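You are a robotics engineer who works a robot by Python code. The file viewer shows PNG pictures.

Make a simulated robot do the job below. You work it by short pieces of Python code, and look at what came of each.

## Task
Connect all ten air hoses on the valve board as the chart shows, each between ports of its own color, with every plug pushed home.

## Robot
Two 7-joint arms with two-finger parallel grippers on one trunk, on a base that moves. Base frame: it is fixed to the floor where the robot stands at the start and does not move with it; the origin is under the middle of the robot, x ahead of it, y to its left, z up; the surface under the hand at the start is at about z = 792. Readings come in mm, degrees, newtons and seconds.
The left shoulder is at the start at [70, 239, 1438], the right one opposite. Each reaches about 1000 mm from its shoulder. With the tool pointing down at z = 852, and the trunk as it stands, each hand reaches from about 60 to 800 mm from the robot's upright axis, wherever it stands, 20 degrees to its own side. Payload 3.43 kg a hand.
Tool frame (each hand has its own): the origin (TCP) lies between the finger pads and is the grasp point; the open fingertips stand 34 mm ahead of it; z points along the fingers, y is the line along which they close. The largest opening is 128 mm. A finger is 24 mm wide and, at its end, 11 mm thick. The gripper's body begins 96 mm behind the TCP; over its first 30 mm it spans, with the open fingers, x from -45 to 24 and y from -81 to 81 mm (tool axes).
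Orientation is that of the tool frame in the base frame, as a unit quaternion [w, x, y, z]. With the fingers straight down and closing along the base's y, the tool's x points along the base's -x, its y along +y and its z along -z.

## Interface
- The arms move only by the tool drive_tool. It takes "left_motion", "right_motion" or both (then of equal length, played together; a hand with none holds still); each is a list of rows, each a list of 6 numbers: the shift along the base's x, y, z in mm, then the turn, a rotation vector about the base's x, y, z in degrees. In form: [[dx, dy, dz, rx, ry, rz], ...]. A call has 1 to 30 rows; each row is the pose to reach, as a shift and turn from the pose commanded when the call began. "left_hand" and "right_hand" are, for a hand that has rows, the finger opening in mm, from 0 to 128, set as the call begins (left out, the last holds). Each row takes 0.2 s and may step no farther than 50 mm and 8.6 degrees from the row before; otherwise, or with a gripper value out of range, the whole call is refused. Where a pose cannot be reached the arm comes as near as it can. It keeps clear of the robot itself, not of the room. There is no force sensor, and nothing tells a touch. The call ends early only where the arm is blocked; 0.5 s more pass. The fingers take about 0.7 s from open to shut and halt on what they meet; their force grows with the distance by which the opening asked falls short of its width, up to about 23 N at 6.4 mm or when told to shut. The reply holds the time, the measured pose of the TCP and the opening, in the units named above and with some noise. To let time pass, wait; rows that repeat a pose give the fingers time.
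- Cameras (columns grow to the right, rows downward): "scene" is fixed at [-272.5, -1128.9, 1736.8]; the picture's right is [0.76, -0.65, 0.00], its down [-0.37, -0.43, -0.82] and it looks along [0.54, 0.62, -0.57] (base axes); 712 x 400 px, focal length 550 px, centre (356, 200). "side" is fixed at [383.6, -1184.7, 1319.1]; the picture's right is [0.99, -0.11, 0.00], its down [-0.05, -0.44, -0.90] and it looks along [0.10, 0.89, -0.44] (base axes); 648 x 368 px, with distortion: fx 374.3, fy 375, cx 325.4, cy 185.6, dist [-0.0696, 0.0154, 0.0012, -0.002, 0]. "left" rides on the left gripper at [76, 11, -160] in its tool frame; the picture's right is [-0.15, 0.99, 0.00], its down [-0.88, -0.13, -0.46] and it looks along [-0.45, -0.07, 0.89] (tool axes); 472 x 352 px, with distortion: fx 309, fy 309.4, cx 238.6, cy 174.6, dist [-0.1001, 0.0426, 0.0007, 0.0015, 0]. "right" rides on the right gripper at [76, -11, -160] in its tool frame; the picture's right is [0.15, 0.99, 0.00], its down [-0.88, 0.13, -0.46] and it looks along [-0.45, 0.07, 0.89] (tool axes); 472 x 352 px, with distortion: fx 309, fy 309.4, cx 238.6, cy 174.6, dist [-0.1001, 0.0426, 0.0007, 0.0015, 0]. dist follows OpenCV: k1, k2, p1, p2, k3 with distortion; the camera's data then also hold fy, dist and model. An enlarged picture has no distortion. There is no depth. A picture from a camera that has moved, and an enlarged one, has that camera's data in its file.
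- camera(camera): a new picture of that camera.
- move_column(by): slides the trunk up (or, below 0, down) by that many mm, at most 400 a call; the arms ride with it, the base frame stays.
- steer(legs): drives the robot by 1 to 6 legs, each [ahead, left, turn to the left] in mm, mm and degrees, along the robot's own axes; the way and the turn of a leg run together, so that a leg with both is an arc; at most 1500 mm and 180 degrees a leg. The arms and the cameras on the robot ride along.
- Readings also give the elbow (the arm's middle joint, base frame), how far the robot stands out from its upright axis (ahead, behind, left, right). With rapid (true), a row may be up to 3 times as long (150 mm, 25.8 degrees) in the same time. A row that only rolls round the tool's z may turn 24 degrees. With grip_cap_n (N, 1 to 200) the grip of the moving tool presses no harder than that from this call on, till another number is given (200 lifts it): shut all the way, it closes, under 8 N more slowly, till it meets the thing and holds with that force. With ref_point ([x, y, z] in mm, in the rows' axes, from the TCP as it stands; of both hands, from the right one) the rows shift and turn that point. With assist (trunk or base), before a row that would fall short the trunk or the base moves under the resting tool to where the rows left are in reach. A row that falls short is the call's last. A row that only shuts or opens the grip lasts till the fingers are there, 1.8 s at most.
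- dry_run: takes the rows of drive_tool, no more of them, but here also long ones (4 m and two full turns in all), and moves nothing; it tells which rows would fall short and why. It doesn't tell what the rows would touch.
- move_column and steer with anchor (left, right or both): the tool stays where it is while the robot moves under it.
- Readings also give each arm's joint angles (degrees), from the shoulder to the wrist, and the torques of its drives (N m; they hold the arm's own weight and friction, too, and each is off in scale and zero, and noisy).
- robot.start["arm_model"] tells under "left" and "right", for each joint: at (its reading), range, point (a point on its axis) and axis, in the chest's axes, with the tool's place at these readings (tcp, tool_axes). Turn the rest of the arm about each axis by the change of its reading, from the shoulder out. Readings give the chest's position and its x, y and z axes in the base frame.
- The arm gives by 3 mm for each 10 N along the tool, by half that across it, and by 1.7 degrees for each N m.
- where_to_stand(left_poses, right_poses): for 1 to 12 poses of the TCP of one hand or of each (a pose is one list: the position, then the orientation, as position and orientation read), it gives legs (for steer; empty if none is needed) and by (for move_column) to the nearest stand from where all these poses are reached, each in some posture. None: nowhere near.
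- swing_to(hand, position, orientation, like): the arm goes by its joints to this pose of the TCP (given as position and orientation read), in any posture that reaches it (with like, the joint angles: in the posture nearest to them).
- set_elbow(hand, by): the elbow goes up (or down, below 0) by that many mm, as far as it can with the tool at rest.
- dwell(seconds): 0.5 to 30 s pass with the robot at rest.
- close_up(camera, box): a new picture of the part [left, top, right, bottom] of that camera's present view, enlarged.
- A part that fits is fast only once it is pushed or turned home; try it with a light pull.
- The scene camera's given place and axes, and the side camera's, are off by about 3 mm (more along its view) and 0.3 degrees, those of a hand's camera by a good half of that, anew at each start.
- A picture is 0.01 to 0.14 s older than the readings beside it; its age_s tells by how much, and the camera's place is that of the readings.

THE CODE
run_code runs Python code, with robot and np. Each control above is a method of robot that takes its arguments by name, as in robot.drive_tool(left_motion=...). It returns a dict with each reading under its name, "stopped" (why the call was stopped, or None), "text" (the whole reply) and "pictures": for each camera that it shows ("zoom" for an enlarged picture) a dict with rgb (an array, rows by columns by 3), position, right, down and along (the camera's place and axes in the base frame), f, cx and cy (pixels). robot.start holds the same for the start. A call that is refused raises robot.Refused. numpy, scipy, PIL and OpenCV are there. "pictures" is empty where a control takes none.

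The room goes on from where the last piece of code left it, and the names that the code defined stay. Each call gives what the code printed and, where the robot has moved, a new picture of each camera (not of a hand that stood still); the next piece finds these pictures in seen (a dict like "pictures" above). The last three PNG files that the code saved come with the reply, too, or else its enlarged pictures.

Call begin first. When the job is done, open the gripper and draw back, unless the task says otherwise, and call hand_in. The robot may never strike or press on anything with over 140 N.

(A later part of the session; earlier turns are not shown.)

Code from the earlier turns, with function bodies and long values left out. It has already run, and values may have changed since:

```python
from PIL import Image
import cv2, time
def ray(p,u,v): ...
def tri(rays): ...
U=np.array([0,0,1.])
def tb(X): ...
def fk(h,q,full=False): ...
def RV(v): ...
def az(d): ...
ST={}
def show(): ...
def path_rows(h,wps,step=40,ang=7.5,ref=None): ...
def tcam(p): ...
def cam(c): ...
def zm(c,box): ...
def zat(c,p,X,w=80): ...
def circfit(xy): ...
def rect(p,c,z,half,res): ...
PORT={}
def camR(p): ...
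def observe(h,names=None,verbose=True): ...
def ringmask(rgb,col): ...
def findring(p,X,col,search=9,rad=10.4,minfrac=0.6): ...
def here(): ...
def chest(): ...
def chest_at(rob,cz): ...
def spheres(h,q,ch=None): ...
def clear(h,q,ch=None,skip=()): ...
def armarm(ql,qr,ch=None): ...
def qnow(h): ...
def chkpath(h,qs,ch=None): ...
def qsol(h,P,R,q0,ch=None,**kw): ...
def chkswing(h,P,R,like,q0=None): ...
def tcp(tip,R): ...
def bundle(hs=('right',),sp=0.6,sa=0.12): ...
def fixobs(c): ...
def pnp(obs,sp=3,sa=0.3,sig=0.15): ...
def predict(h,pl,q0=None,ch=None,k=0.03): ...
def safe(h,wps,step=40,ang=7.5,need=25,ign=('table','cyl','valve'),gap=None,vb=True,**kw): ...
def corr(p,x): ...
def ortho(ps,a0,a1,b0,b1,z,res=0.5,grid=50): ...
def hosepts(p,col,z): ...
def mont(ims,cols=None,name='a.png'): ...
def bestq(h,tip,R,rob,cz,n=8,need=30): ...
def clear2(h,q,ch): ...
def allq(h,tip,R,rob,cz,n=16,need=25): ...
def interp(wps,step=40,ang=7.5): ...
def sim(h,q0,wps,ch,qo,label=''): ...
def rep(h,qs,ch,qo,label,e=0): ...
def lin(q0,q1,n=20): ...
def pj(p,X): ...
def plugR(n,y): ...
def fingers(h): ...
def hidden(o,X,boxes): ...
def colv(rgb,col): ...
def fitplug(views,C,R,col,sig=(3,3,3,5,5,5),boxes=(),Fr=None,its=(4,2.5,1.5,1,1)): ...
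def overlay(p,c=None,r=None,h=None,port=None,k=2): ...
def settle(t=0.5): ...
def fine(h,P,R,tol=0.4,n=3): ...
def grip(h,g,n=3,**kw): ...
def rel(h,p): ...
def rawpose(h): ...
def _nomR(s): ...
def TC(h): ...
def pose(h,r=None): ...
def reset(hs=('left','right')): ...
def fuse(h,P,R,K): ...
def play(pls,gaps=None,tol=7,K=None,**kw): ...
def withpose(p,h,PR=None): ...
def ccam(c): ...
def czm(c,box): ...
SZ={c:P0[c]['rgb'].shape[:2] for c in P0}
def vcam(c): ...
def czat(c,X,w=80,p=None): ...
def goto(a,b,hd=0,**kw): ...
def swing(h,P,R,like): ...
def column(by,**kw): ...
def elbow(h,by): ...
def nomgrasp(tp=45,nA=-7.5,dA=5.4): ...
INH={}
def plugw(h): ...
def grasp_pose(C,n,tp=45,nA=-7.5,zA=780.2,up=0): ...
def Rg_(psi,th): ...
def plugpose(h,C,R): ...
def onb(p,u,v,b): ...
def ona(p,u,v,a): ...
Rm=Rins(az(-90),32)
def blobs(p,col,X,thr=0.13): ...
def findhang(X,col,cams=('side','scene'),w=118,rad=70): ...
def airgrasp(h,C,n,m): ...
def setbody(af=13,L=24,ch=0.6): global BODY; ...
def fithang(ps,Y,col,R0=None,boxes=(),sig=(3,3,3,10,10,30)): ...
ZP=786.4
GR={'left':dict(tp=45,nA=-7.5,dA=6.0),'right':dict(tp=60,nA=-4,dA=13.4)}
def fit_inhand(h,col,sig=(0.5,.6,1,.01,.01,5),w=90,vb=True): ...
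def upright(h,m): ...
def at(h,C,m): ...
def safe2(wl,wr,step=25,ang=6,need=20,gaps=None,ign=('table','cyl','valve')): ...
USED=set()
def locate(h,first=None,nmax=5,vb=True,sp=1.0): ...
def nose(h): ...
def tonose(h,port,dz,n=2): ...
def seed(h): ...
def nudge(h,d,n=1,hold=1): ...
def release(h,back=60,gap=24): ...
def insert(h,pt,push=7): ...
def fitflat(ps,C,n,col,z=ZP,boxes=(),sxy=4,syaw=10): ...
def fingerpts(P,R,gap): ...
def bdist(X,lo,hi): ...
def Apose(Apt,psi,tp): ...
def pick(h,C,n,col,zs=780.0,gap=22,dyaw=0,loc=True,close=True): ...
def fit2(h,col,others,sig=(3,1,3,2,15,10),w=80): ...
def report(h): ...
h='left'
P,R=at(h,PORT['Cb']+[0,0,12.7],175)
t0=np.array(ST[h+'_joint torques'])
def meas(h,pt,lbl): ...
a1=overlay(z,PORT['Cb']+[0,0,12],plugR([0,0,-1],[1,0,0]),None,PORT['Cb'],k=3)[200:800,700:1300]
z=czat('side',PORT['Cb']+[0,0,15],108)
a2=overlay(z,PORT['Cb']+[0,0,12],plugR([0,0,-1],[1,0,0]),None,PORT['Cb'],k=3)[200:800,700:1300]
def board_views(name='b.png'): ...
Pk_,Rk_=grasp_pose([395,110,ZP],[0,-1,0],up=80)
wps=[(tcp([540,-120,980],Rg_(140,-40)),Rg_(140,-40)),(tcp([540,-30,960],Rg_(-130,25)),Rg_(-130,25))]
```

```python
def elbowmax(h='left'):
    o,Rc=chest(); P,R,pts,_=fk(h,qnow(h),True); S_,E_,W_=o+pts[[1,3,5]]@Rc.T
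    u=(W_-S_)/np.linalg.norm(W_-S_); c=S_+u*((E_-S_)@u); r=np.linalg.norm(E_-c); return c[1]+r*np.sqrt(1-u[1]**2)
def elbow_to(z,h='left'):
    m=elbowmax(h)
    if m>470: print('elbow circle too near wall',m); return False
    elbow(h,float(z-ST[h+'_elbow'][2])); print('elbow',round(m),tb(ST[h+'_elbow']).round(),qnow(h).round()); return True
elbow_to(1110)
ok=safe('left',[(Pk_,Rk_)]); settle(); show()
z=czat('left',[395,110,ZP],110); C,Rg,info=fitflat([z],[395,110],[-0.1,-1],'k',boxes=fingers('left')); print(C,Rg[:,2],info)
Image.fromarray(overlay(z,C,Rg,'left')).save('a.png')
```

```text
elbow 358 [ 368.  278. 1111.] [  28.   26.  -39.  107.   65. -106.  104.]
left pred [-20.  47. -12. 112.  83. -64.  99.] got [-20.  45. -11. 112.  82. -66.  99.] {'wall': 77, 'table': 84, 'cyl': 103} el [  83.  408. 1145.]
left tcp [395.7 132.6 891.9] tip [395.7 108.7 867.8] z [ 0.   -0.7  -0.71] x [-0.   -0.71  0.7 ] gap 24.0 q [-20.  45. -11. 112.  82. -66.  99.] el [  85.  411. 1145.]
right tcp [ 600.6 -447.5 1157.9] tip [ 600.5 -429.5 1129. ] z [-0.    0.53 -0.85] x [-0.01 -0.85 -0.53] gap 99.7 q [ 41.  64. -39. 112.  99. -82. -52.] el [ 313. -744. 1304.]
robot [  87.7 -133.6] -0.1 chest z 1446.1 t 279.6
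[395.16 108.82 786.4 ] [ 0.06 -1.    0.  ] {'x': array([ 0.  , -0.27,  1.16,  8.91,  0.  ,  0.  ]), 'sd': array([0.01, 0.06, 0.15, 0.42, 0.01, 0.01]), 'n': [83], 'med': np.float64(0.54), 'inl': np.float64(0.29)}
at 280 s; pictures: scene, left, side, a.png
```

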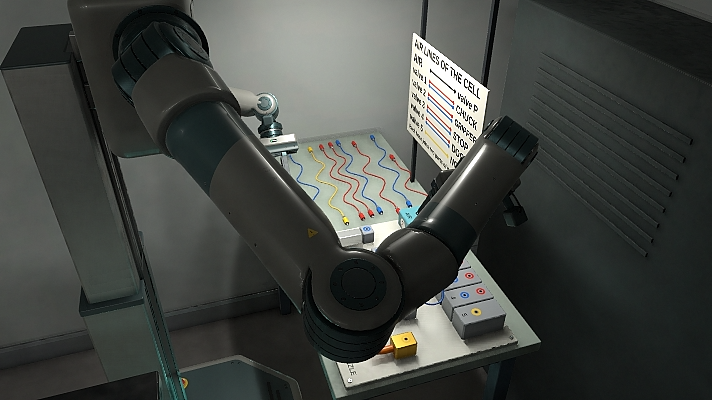

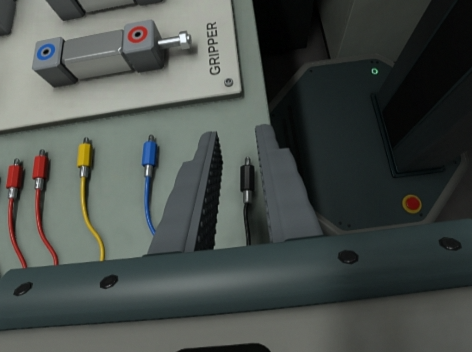

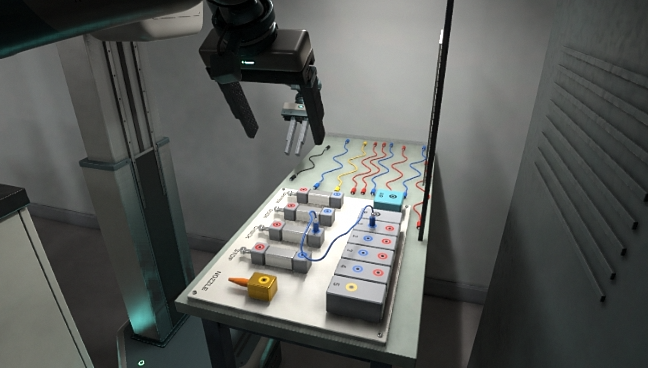

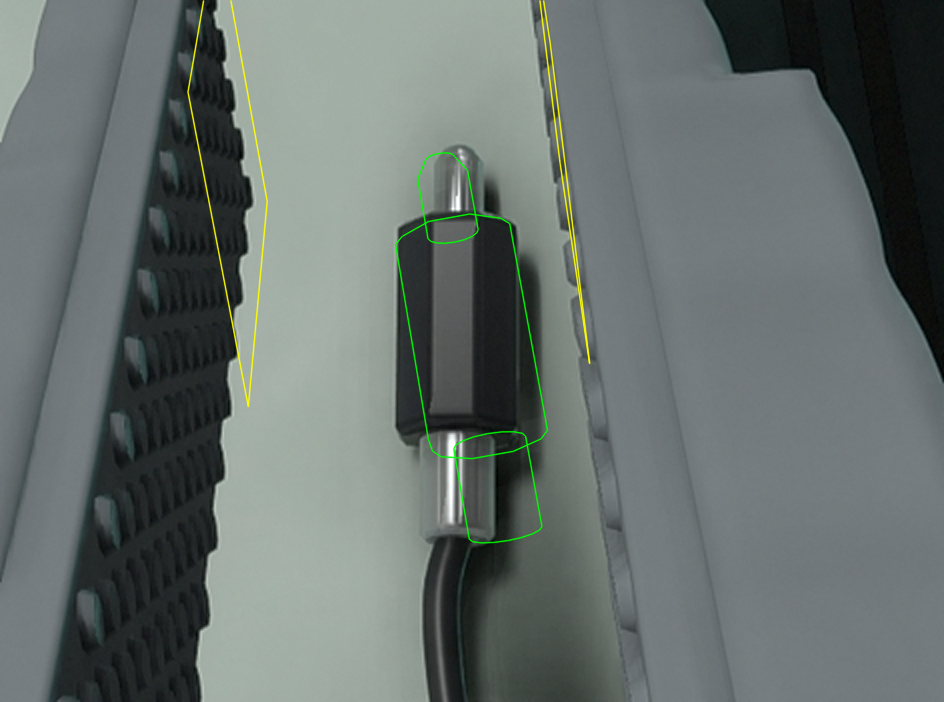

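```python
def fitflat(ps,C,n,col,z=ZP,boxes=(),sxy=4,syaw=10):
    C=np.array([C[0],C[1],z]); n=np.array([n[0],n[1],0.]); R0=plugR(n,np.cross(n,U))
    if col!='k': return fitplug(ps,C,R0,col,sig=(0.01,sxy,sxy,syaw,.01,.01),boxes=boxes)
    best=None
    for d in [(0,0),(1.2,0),(-1.2,0),(0,1.2),(0,-1.2)]:
        r=fitplug(ps,C+[d[0],d[1],0],R0,col,sig=(0.01,sxy,sxy,3,.01,.01),boxes=boxes,its=(0.8,0.6,0.4,0.4))
        if best is None or r[2]['inl']*sum(r[2]['n'])>best[2]['inl']*sum(best[2]['n']): best=r
    return best
C,Rg,info=fitflat([z],[396.3,108.5],[-0.12,-1],'k',boxes=fingers('left')); print(C,Rg[:,2],info)
Image.fromarray(overlay(z,C,Rg,'left')).save('b.png')
GR['left']=dict(tp=45,nA=-8,dA=6.1)
if info['inl']>0.7: print(pick('left',C,Rg[:,2],'k'))
```

```text
[396.66 108.19 786.4 ] [-0.12 -0.99 -0.  ] {'x': array([-0.  , -0.39,  0.26,  0.08, -0.  ,  0.  ]), 'sd': array([0.01, 0.03, 0.1 , 0.29, 0.01, 0.01]), 'n': [100], 'med': np.float64(0.07), 'inl': np.float64(0.97)}
no rings
[396.54 108.55 786.4 ] [-0.12 -0.99 -0.  ] 0.05 0.91 [98]
resid [-0.29 -1.58  0.  ] 0.04 0.97
gap 11.5
inhand left d [ 0.01 -0.75 -0.17] rot [0.  0.  0.5] [7] 0.05 1.0
True
at 286 s; pictures: scene, left, side, b.png, a.png
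```

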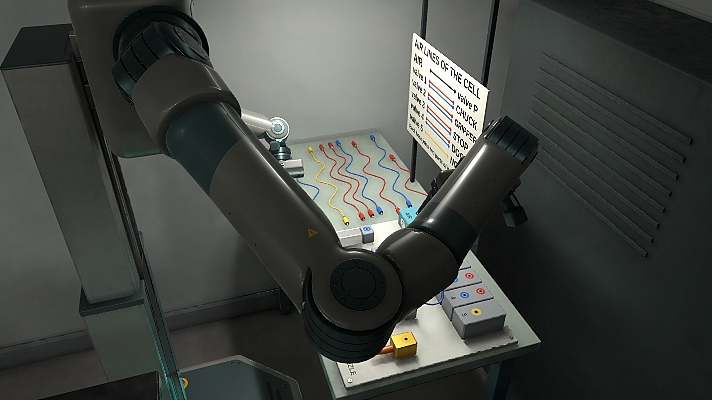

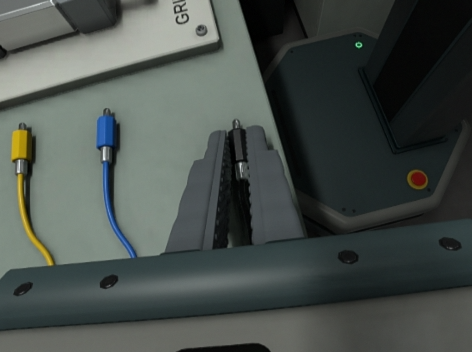

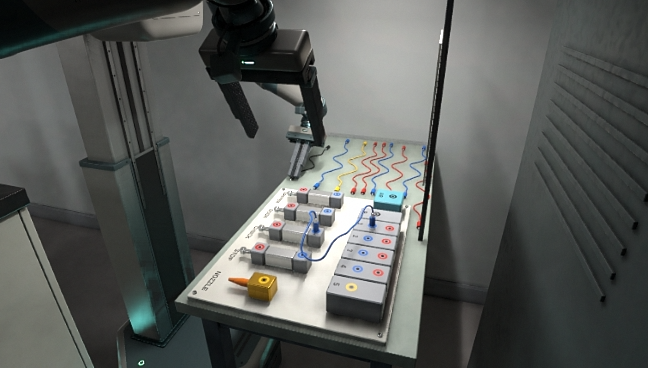

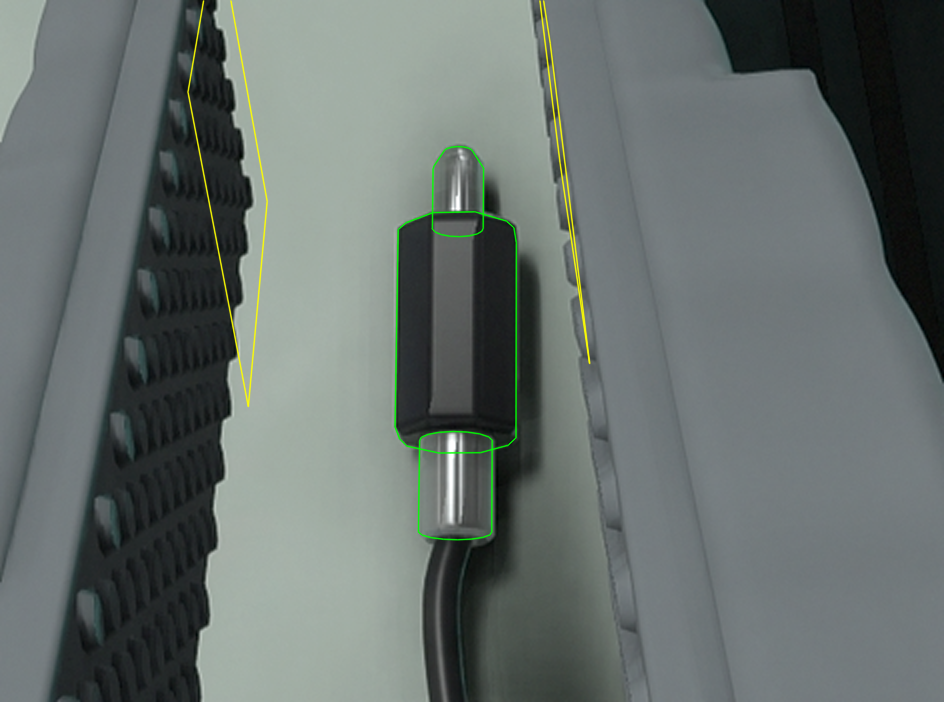

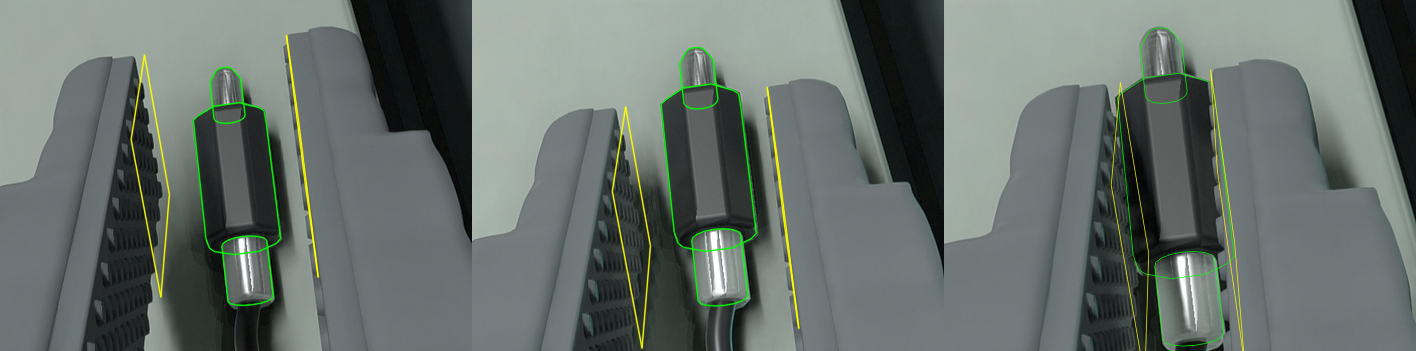

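```python
def lift(a_lane,ztop,Cend,m=110):
    h='left'; P,R=pose(h); Ra=Rg_(-115,45); R1=Rg_(m+15,-22)
    C0=plugw(h)[0]
    wps=[(P+[0,0,30],R),(plugpose(h,[a_lane,C0[1]+10,950],Rg_(-105,45)),Rg_(-105,45)),(plugpose(h,[max(a_lane,470),80,ztop-150],Ra),Ra),(plugpose(h,[max(a_lane,520),50,ztop-20],Ra),Ra)]
    if not safe(h,wps,step=18): return False
    return safe(h,[(plugpose(h,[580,-10,ztop-10],R1),R1),at(h,Cend,m)],step=15,ang=5)
ok=lift(425,1230,[620,-30,1220]); settle(3); show()
mont([czm('side',[260,20,460,220]),czm('scene',[300,40,460,240])])
```

```text
left pred [ 44.  51. -33. 118. 113. -94. 126.] got [  40.   47.  -25.  119.  111. -100.  128.] {'wall': 44, 'table': 21} el [ 374.  415. 1228.]
left pred [ 61.  55. -59. 129.  82. -60.  -1.] got [ 51.  51. -46. 129.  81. -69.  -3.] {'wall': 48} el [ 398.  423. 1287.]
left tcp [ 611.7   -5.3 1242.8] tip [ 619.9  -27.9 1218.7] z [ 0.24 -0.66 -0.71] x [-0.24  0.66 -0.71] gap 11.5 q [ 51.  51. -46. 129.  81. -69.  -3.] el [ 402.  424. 1285.]
right tcp [ 600.  -447.7 1157.8] tip [ 599.9 -429.7 1128.9] z [-0.    0.53 -0.85] x [-0.01 -0.85 -0.53] gap 99.7 q [ 40.  64. -39. 112.  98. -81. -52.] el [ 313. -746. 1306.]
robot [  87.7 -133.6] -0.1 chest z 1446.1 t 302.9
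at 303 s; pictures: scene, left, side, a.png
```

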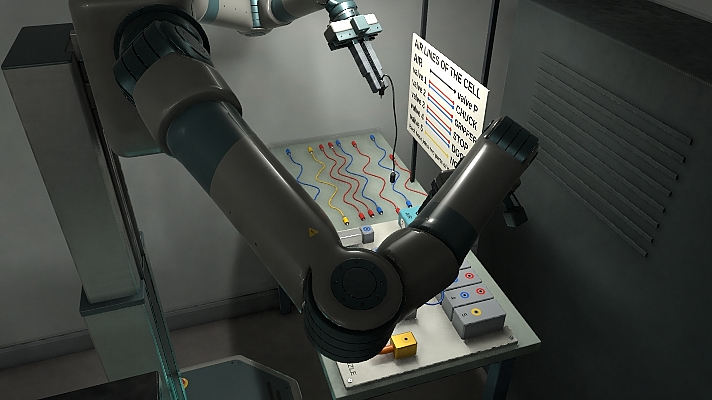

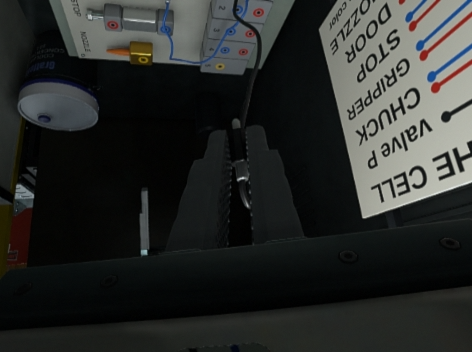

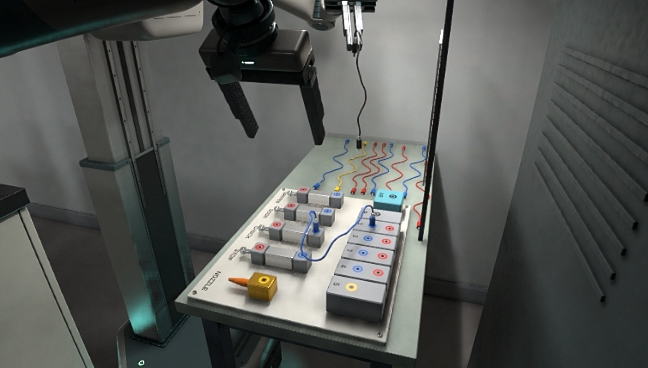

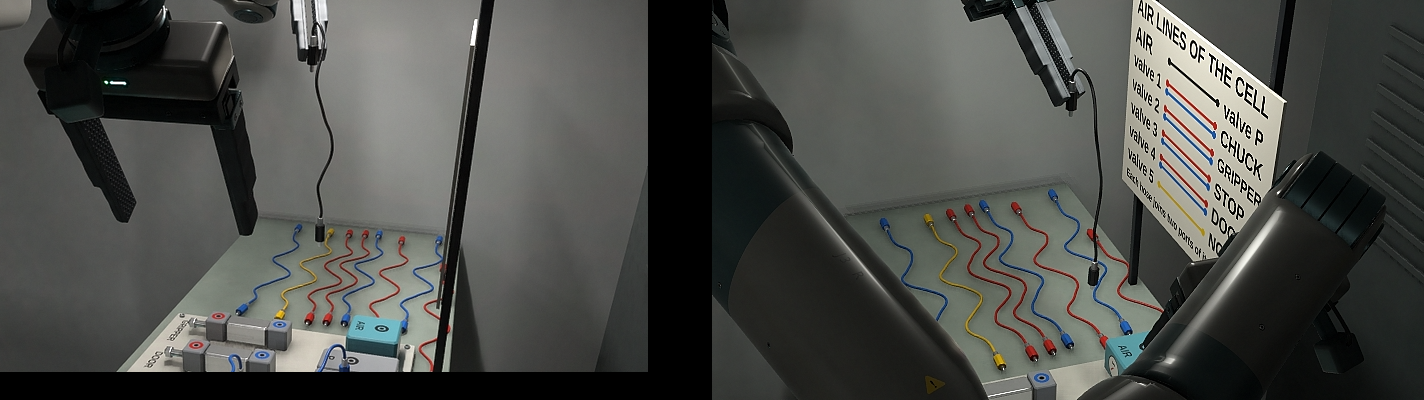

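```python
Y,e=tri([ray(vcam('side'),359,144),ray(vcam('scene'),393.5,178)]); print(Y,e)
def blobs(p,col,X,thr=None):
    sc=p['f']/((X-p['position'])@p['along']); v=colv(p['rgb'],col)
    m=(v>0.13).astype(np.uint8) if col!='k' else (cv2.GaussianBlur(p['rgb'].max(2),(0,0),1.5)<62).astype(np.uint8)
    k=max(3,int(round(7*sc))); m=cv2.morphologyEx(m,cv2.MORPH_OPEN,cv2.getStructuringElement(cv2.MORPH_ELLIPSE,(k,k)))
    n,lab,st,cen=cv2.connectedComponentsWithStats(m)
    return [(cen[i],st[i,4]/sc**2) for i in range(1,n) if 120<st[i,4]/sc**2<520]
Y,e,ps=findhang(Y,'k',rad=25); print(Y,e)
C,Rg,info=fithang(ps,Y,'k'); print(C,Rg[:,2],info)
def crop(p,X,im,k,r=40):
    u,v=(pj(p,X)[0]*k).astype(int); s=int(r*k*p['f']/((X-p['position'])@p['along'])); 
    im=np.pad(im,((s,s),(s,s),(0,0))); return cv2.resize(im[v:v+2*s,u:u+2*s],(480,480),interpolation=cv2.INTER_AREA)
mont([crop(p,C,overlay(p,C,Rg,k=3),3) for p in ps])
```

```text
[646.38 -64.4  991.64] [0.4114953570915387, 0.41149535709139545]
[645.55 -61.6  989.3 ] 0.4699345544807421
[645.47 -61.36 991.02] [-0.    0.1  -0.99] {'x': array([  0.24,  -0.08,  -1.72,  -0.6 ,   5.74, -12.6 ]), 'sd': array([0.1 , 0.04, 0.09, 0.23, 0.52, 0.96]), 'n': [101, 100], 'med': np.float64(0.03), 'inl': np.float64(1.0)}
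at 303 s; pictures: a.png
```

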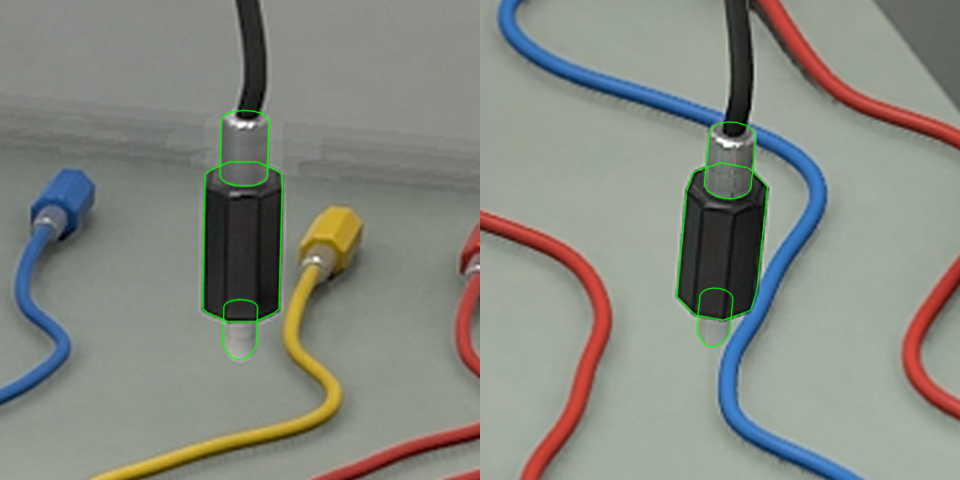

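```python
def half(im): return cv2.resize(im,None,fx=.5,fy=.5,interpolation=cv2.INTER_AREA)
def take(h,col,C,Rg,m=-90):
    g=GR[h]; P,R=airgrasp(h,C,Rg[:,2],az(m)); ims=[]
    if not safe(h,[(P+az(m)*130+[0,0,20],R),(P+az(m)*40,R)],gap=34,step=25,vb=False): return False
    settle(1); locate(h,nmax=3)
    z=czat(h,C,110); C1,Rg1,info=fitplug([z],C,Rg,col,sig=(1,1,1,.7,.7,10),boxes=fingers(h)); print((C1-C).round(2),info['med'],info['inl']); ims.append(overlay(z,C1,Rg1,h,k=1))
    if info['inl']<0.5: mont(ims); print('BAD'); return False
    P,R=airgrasp(h,C1,Rg1[:,2],az(m)); play({h:path_rows(h,[(P,R)],10)},K=0); settle(1)
    z=czat(h,C1,110); C2,Rg2,info=fitplug([z],C1,Rg1,col,sig=(.7,.7,.7,.5,.5,10),boxes=fingers(h)); ims.append(overlay(z,C2,Rg2,h,k=1))
    P2,_=airgrasp(h,C2,Rg2[:,2],az(m)); d=P2-pose(h)[0]; print('resid',d.round(2),info['med'],info['inl'])
    if np.linalg.norm(d)>0.8: nudge(h,d); settle()
    P,R=pose(h); c=(C2-P)@R; r=R.T@Rg2
    n=r[:,2]*[1,0,1]; n/=np.linalg.norm(n); r=RV(np.degrees(np.cross(r[:,2],n)))@r; c[1]=YOFF[h]; INH[h]=(c,r)
    grip(h,16,2); grip(h,0); settle(); print('gap',ST[h+'_finger_gap'])
    ims.append(half(fit_inhand(h,col,sig=(.5,.4,1,.01,.01,10)))); mont(ims); report(h)
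    return 11<ST[h+'_finger_gap']<14.5
YOFF={'left':-0.68,'right':0.36}
print(take('right','k',C,Rg))
```

```text
locate right ['Ak', 'Gb', 'Gr'] d [ 0.46  0.02  0.18 -0.   -0.04  0.06] sd [0.33 0.33 0.22] res 0.03
[ 0.09 -0.07 -0.18] 0.04 0.97
resid [-0.67 -0.4  -0.57] 0.04 1.0
gap 12.2
inhand right d [-0.05 -0.23 -0.7 ] rot [  0.1   0.  171.3] [10] 0.07 0.9
right tilt 30.1 corners n [np.float64(-3.3), np.float64(8.7)] c [ 1.21 -0.23 30.18]
True
at 315 s; pictures: scene, right, side, a.png
```

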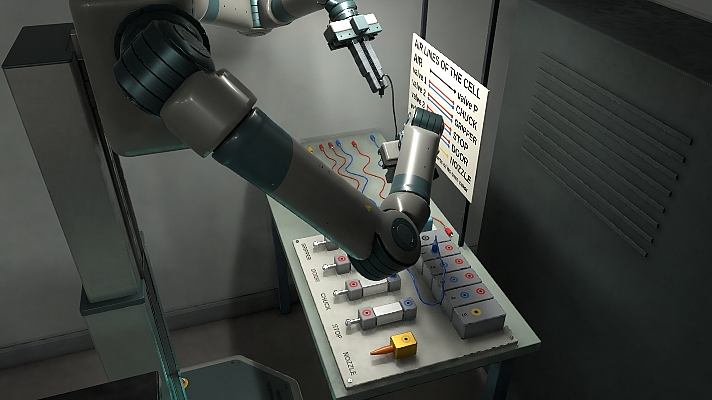

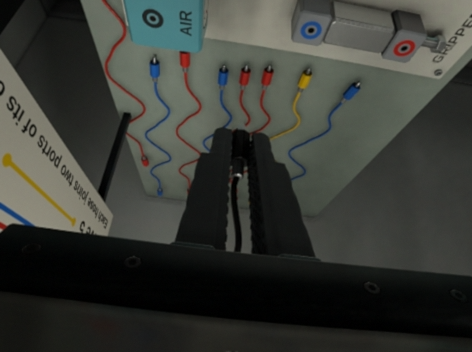

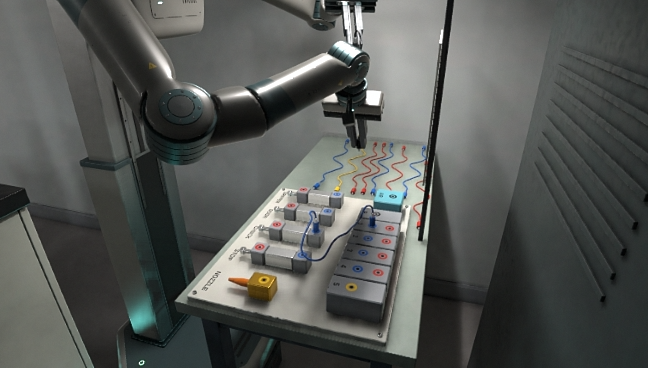

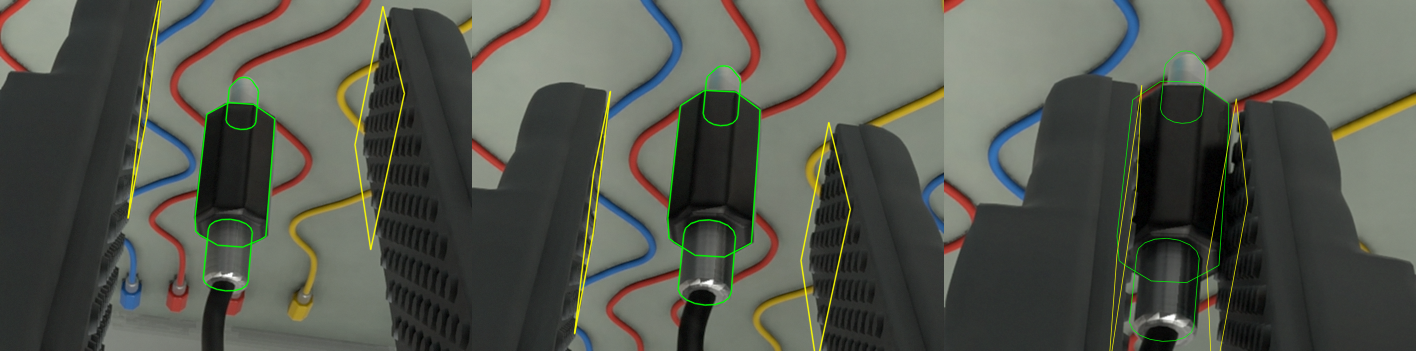

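```python
def fit_inhand(h,col,sig=(0.5,.1,1,.01,.01,5),w=90,vb=True):
    c,r=INH[h]; c=c.copy(); c[1]=YOFF[h]; INH[h]=(c,r)
    C,Rg=plugw(h); z=czat(h,C,w); P,R=pose(h); Fr=plugR(Rg[:,2],R[:,1])
    C,Rg,info=fitplug([z],C,Rg,col,sig=sig,boxes=fingers(h),its=(2,1.5,1,1),Fr=Fr)
    INH[h]=((C-P)@R,R.T@Rg)
    if vb: print('inhand',h,'dx',info['x'],info['n'],info['med'],info['inl'])
    return overlay(z,C,Rg,h)
ok=safe2([at('left',[640,0,1100],110),at('left',[660,30,990],110)],[at('right',[690,-120,950],-95),at('right',PORT['Pk']+[0,0,33],-95)],step=20); settle(1)
locate('right','Pk'); o1=fit_inhand('right','k'); report('right')
locate('left'); C,Rg=plugw('right'); o2=overlay(czat('left',C,70),C,Rg,'right',PORT['Pk'])
mont([o1,o2]); mont([czat('side',[700,-100,930],200),czat('scene',[700,-100,930],200)],name='b.png')
```

```text
{'Lwall': 55, 'Rchart': 25, 'Rpost1': 48} [ 32.  51. -51. 106.  79. -49. -36.] [ 41.  20. -58.  77.  65. -65. -46.]
locate right ['Pk', '1r', 'Db', 'Gb'] d [ 0.28  0.53 -0.54  0.03 -0.05 -0.01] sd [0.1  0.17 0.19] res 0.04
inhand right dx [-0.09 -0.01 -0.39  0.    0.   -0.45] [11] 0.02 1.0
right tilt 30.1 corners n [np.float64(-2.9), np.float64(9.1)] c [ 0.94  0.35 29.89]
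locate left ['Gb', 'Ak', 'Gr', 'Db', 'Pk'] d [ 0.62 -0.01 -0.47  0.03 -0.04  0.12] sd [0.29 0.19 0.19] res 0.04
at 320 s; pictures: scene, right, left, side, a.png, b.png
```

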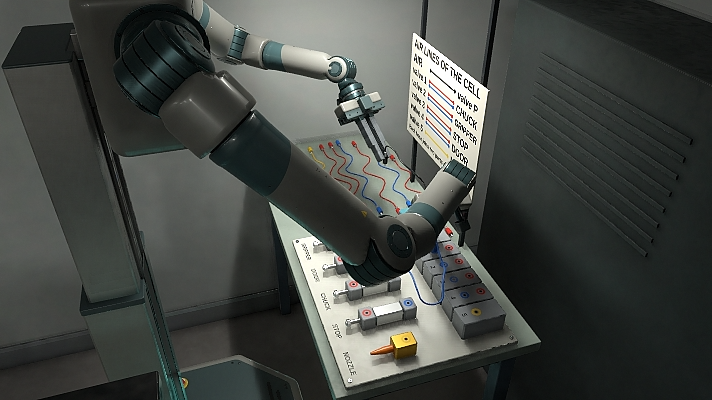

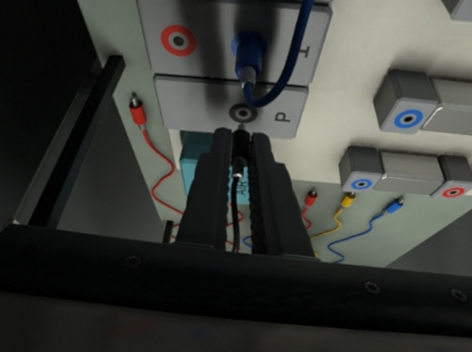

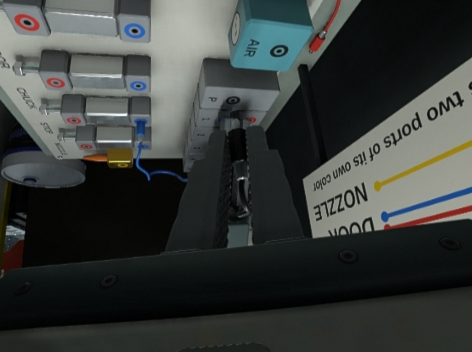

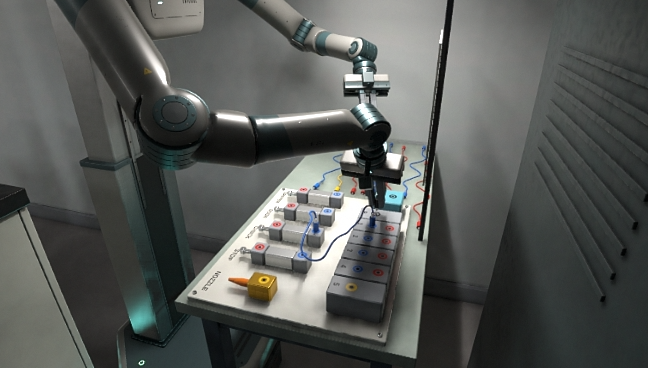

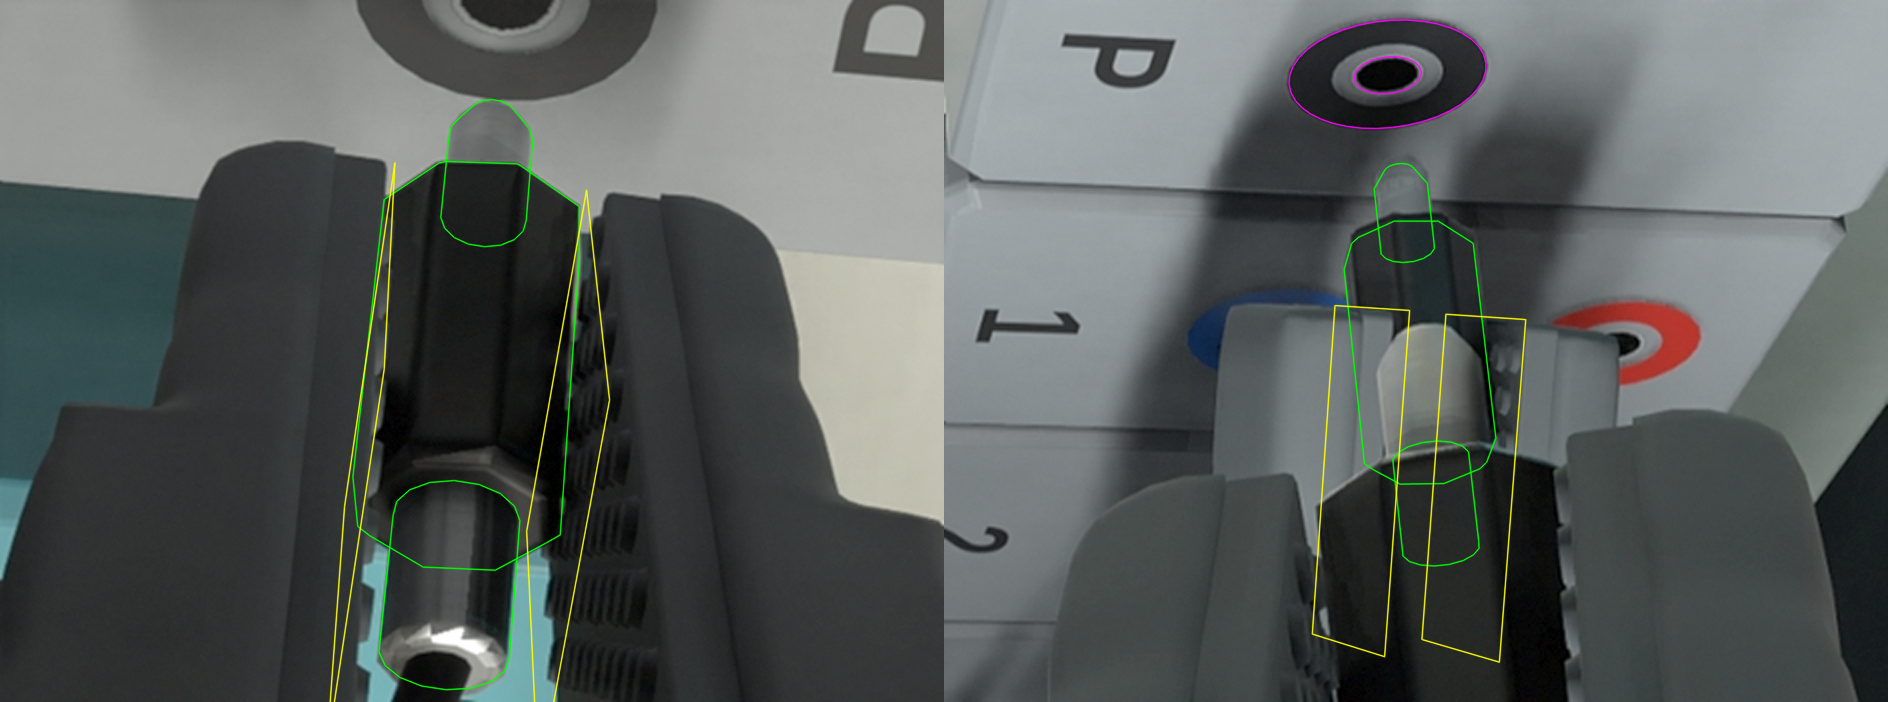

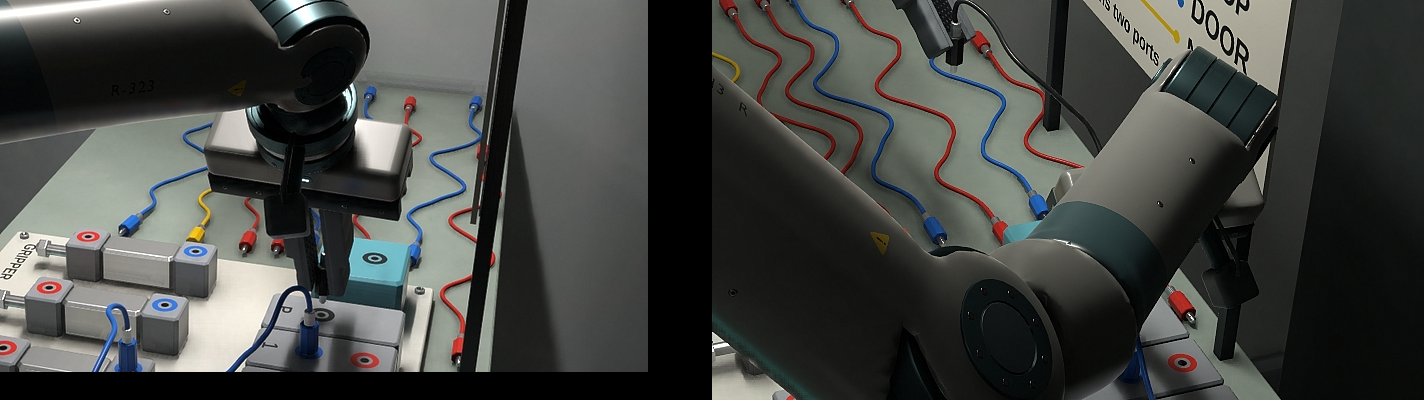

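```python
def insert(h,pt,push=7.5):
    locate(h,pt,vb=False); tonose(h,pt,4); locate(h,pt); e=nose(h)-PORT[pt]
    if np.abs(e[:2]).max()>0.6: tonose(h,pt,4,1); locate(h,pt,vb=False); e=nose(h)-PORT[pt]
    print('above',e.round(2)); t0=np.array(ST[h+'_joint torques']); USED.add(pt)
    def meas(lbl):
        settle(); seed(h); locate(h,sp=1.5,vb=False,nmax=3); x=nose(h)-PORT[pt]; print(lbl,'cmd',round(cz,1),'nose',x.round(2),'dtq',(np.array(ST[h+'_joint torques'])-t0).round(1)); return x[2]
    def pic(): return overlay(czat(h,PORT[pt]+[0,0,12],90),*plugw(h),h,PORT[pt],k=1)
    cz=-4.0; nudge(h,[-e[0],-e[1],cz-e[2]],4); z=meas('in'); ims=[pic()]
    if z>-0.8: print('NOT IN'); mont(ims,name='i.png'); return False
    d=-(9+push)-cz; cz+=d; nudge(h,[0,0,d],6); z=meas('push')
    for i in range(1):
        if z<-8.6: break
        cz-=2.5; nudge(h,[0,0,-2.5],2); z=meas('more')
    ims.append(pic())
    if z>-8.4: print('NOT HOME'); nudge(h,[0,0,z-cz],4); seed(h); mont(ims,name='i.png'); return False
    d=-5.5-cz; cz=-5.5; nudge(h,[0,0,d],4); z2=meas('pull'); ims.append(pic()); mont(ims,name='i.png')
    nudge(h,[0,0,-9],4); nudge(h,[0,0,5],3); seed(h)
    return z2<-7.6
ok=insert('right','Pk'); print(ok)
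if ok:
    release('right',90); settle(1)
    mont([czat('side',[700,-100,930],200),czat('left',[712,-143,930],300)],name='b.png')
```

```text
locate right ['Pk', '1r', 'Db', 'Gb'] d [-0.13 -0.2   0.14  0.01 -0.01 -0.  ] sd [0.09 0.17 0.18] res 0.03
above [-0.12 -0.19  4.15]
in cmd -4.0 nose [ 0.13 -0.68 -1.79] dtq [-2.3 -1.  -0.5 -1.7 -0.2  0.2  0. ]
push cmd -16.5 nose [ 0.12 -0.62 -8.8 ] dtq [-6.6  0.4 -3.2 -5.2 -1.3 -0.1 -0. ]
pull cmd -5.5 nose [ 0.02 -0.72 -8.53] dtq [ 4.7 -3.9  2.2  2.5  1.2  1.1 -0. ]
True
at 333 s; pictures: scene, right, side, i.png, b.png
```

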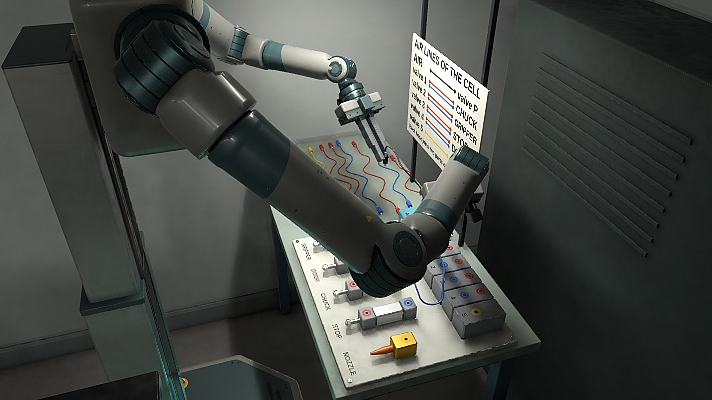

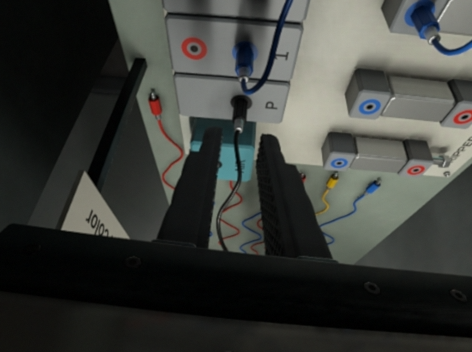

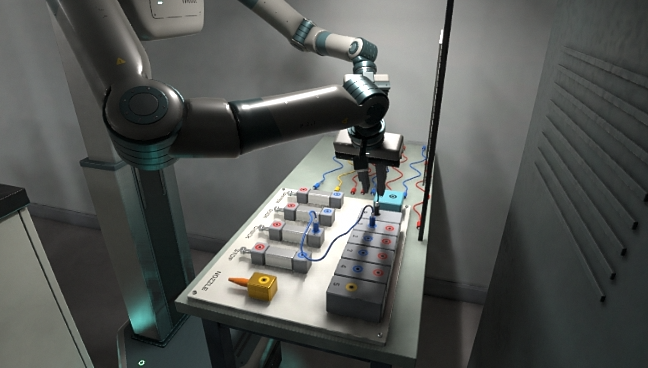

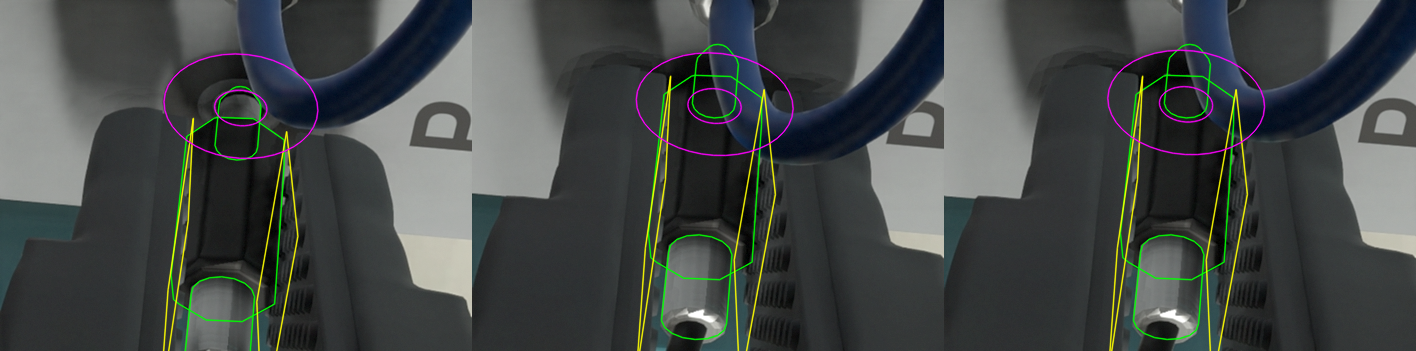

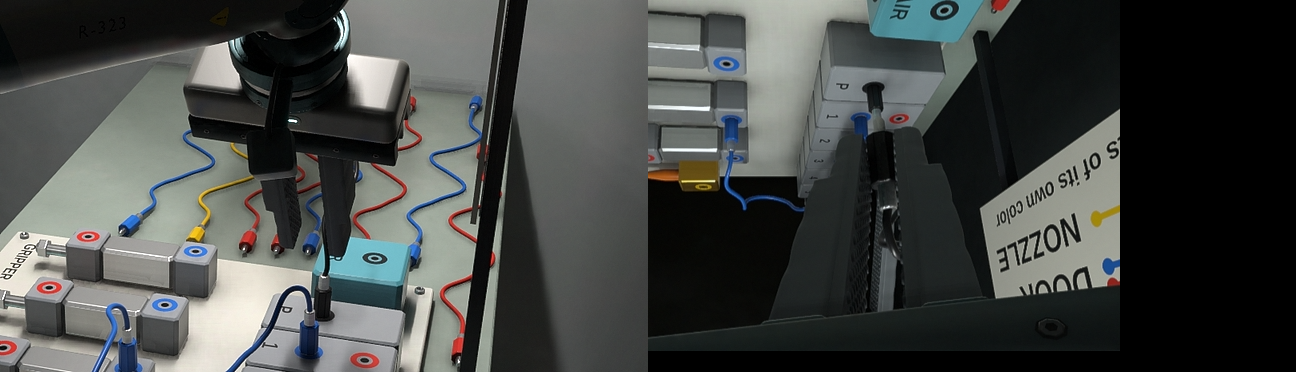

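```python
ok=safe('right',[(pose('right')[0]+[-30,-110,40],Rm)])
ok=safe('left',[at('left',PORT['Ak']+[-20,10,90],125),at('left',PORT['Ak']+[0,0,35],125)],step=15); settle(1)
locate('left','Ak'); locate('right'); o1=fit_inhand('left','k'); report('left')
C,Rg=plugw('left'); z=czat('right',C,70); o2=overlay(z,C,Rg,'left',PORT['Ak'])
mont([o1,o2]); mont([czat('side',[720,-80,900],200),czat('scene',[720,-80,900],160)],name='b.png')
```

```text
right pred [ 40.  41. -51.  94.  80. -73. -54.] got [ 40.  41. -50.  94.  80. -74. -54.] {'chart': 81, 'post1': 113, 'valve': 96} el [ 393. -630. 1199.]
left pred [ 30.  33. -54.  88.  59. -40. -21.] got [ 30.  33. -54.  88.  59. -40. -22.] {'wall': 78, 'chart': 50, 'post1': 115, 'post2': 117, 'table': 93, 'valve': 30} el [ 362.  321. 1132.]
locate left ['Ak', '1r', '2b', '3b', 'Sb'] d [ 0.2   0.48  0.54 -0.02  0.01  0.04] sd [0.27 0.34 0.29] res 0.36
locate right ['3b', '2b', '2r', '1r', 'Cr'] d [ 0.55  0.22  0.01 -0.   -0.01 -0.  ] sd [0.2  0.21 0.21] res 0.03
inhand left dx [ 0.04 -0.02  0.03  0.    0.    0.52] [6] 0.07 1.0
left tilt 45.0 corners n [np.float64(-7.9), np.float64(9.1)] c [-2.09 -0.7  35.22]
at 339 s; pictures: scene, right, left, side, a.png, b.png
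```

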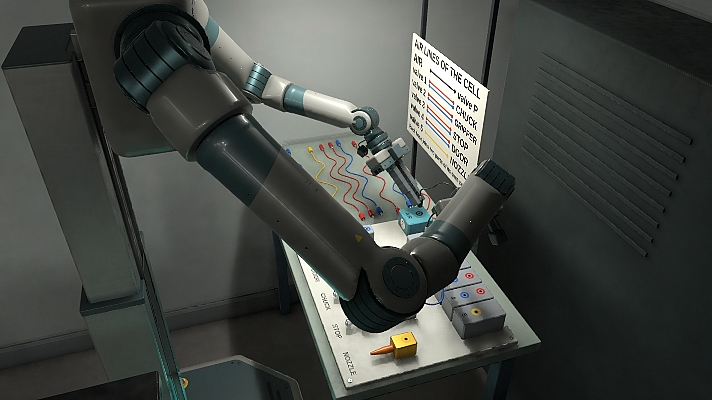

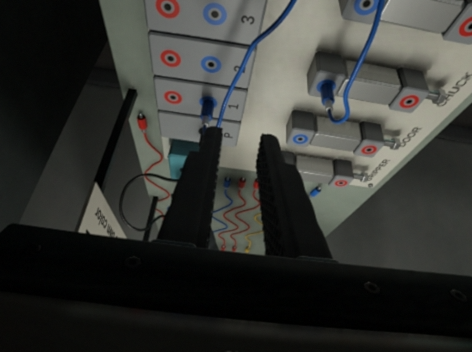

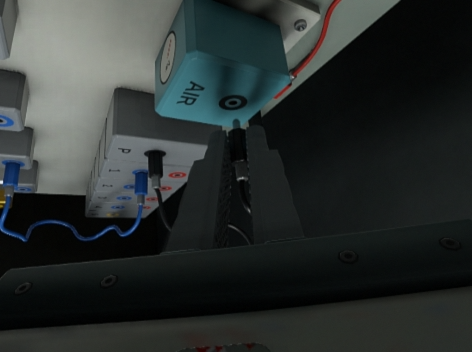

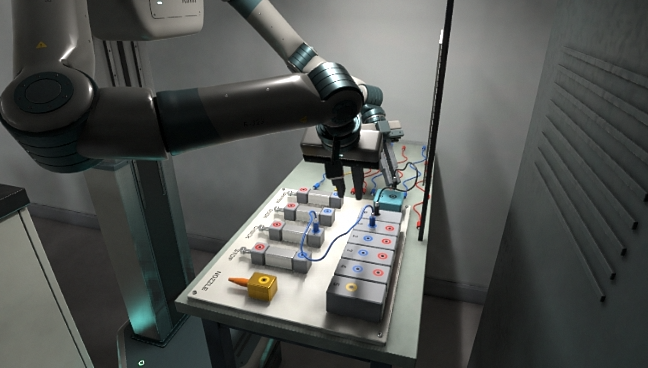

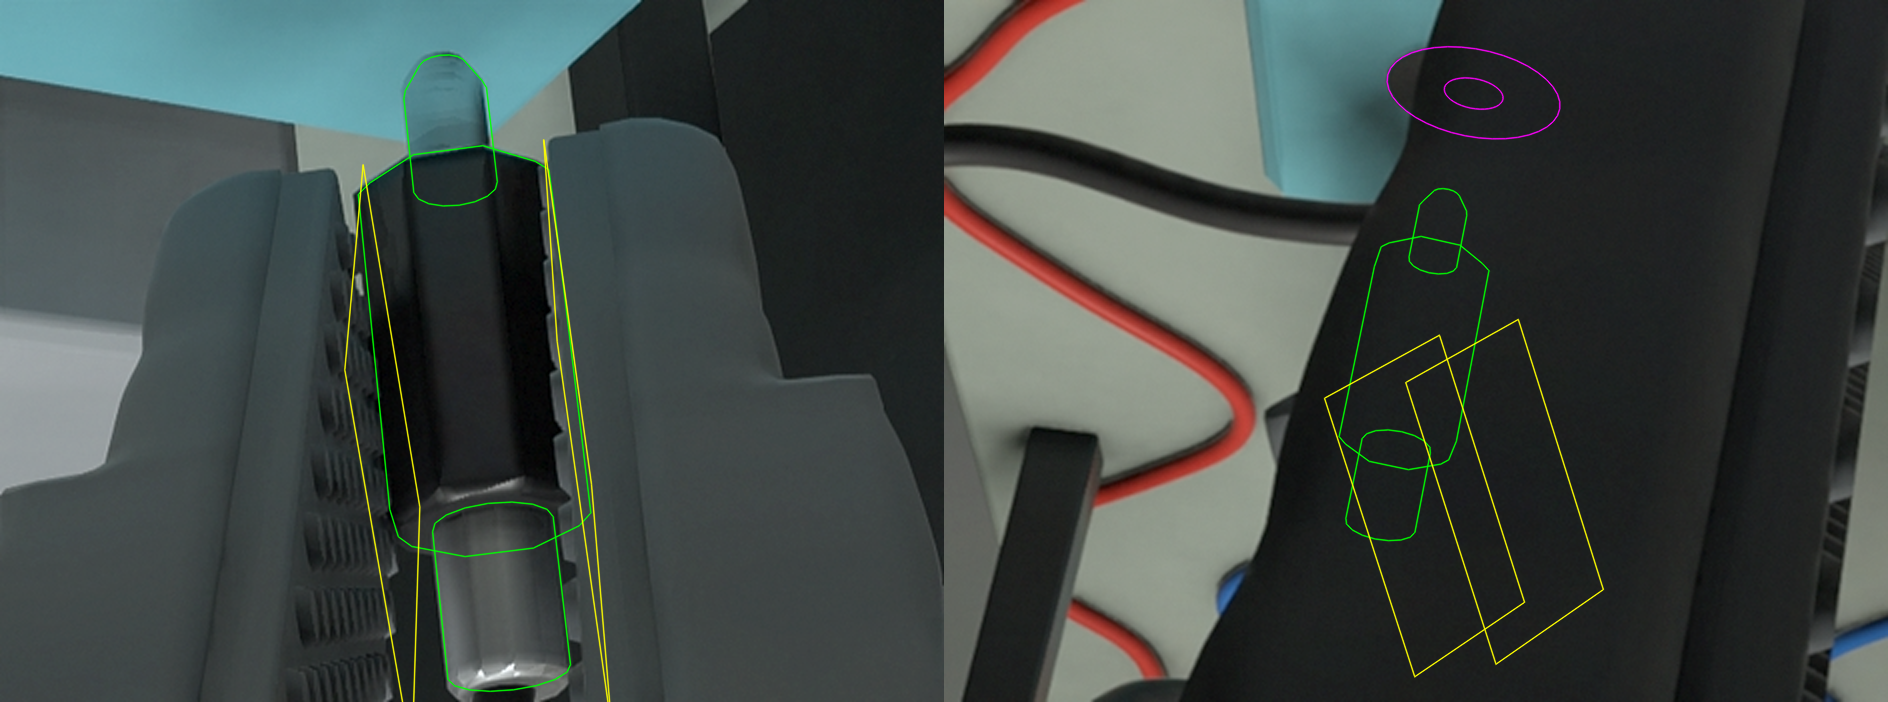

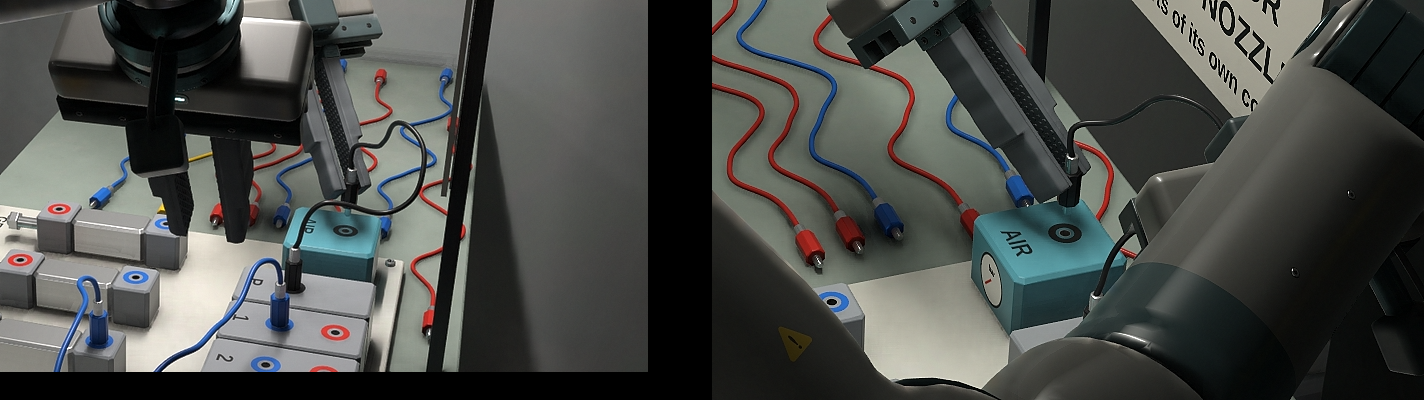

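```python
def fixview(h,pt=None,cams=('side','scene'),r=35):
    C,Rg=plugw(h); out=[]
    for c in cams:
        p=czat(c,C,SZ[c][1]/6); out.append(crop(p,C-[0,0,8],overlay(p,C,Rg,h,PORT[pt] if pt else None,k=4),4,r))
    return out
mont(fixview('left','Ak')); print(nose('left')-PORT['Ak'])
```

```text
[ 0.86  0.3  14.1 ]
at 339 s; pictures: a.png
```

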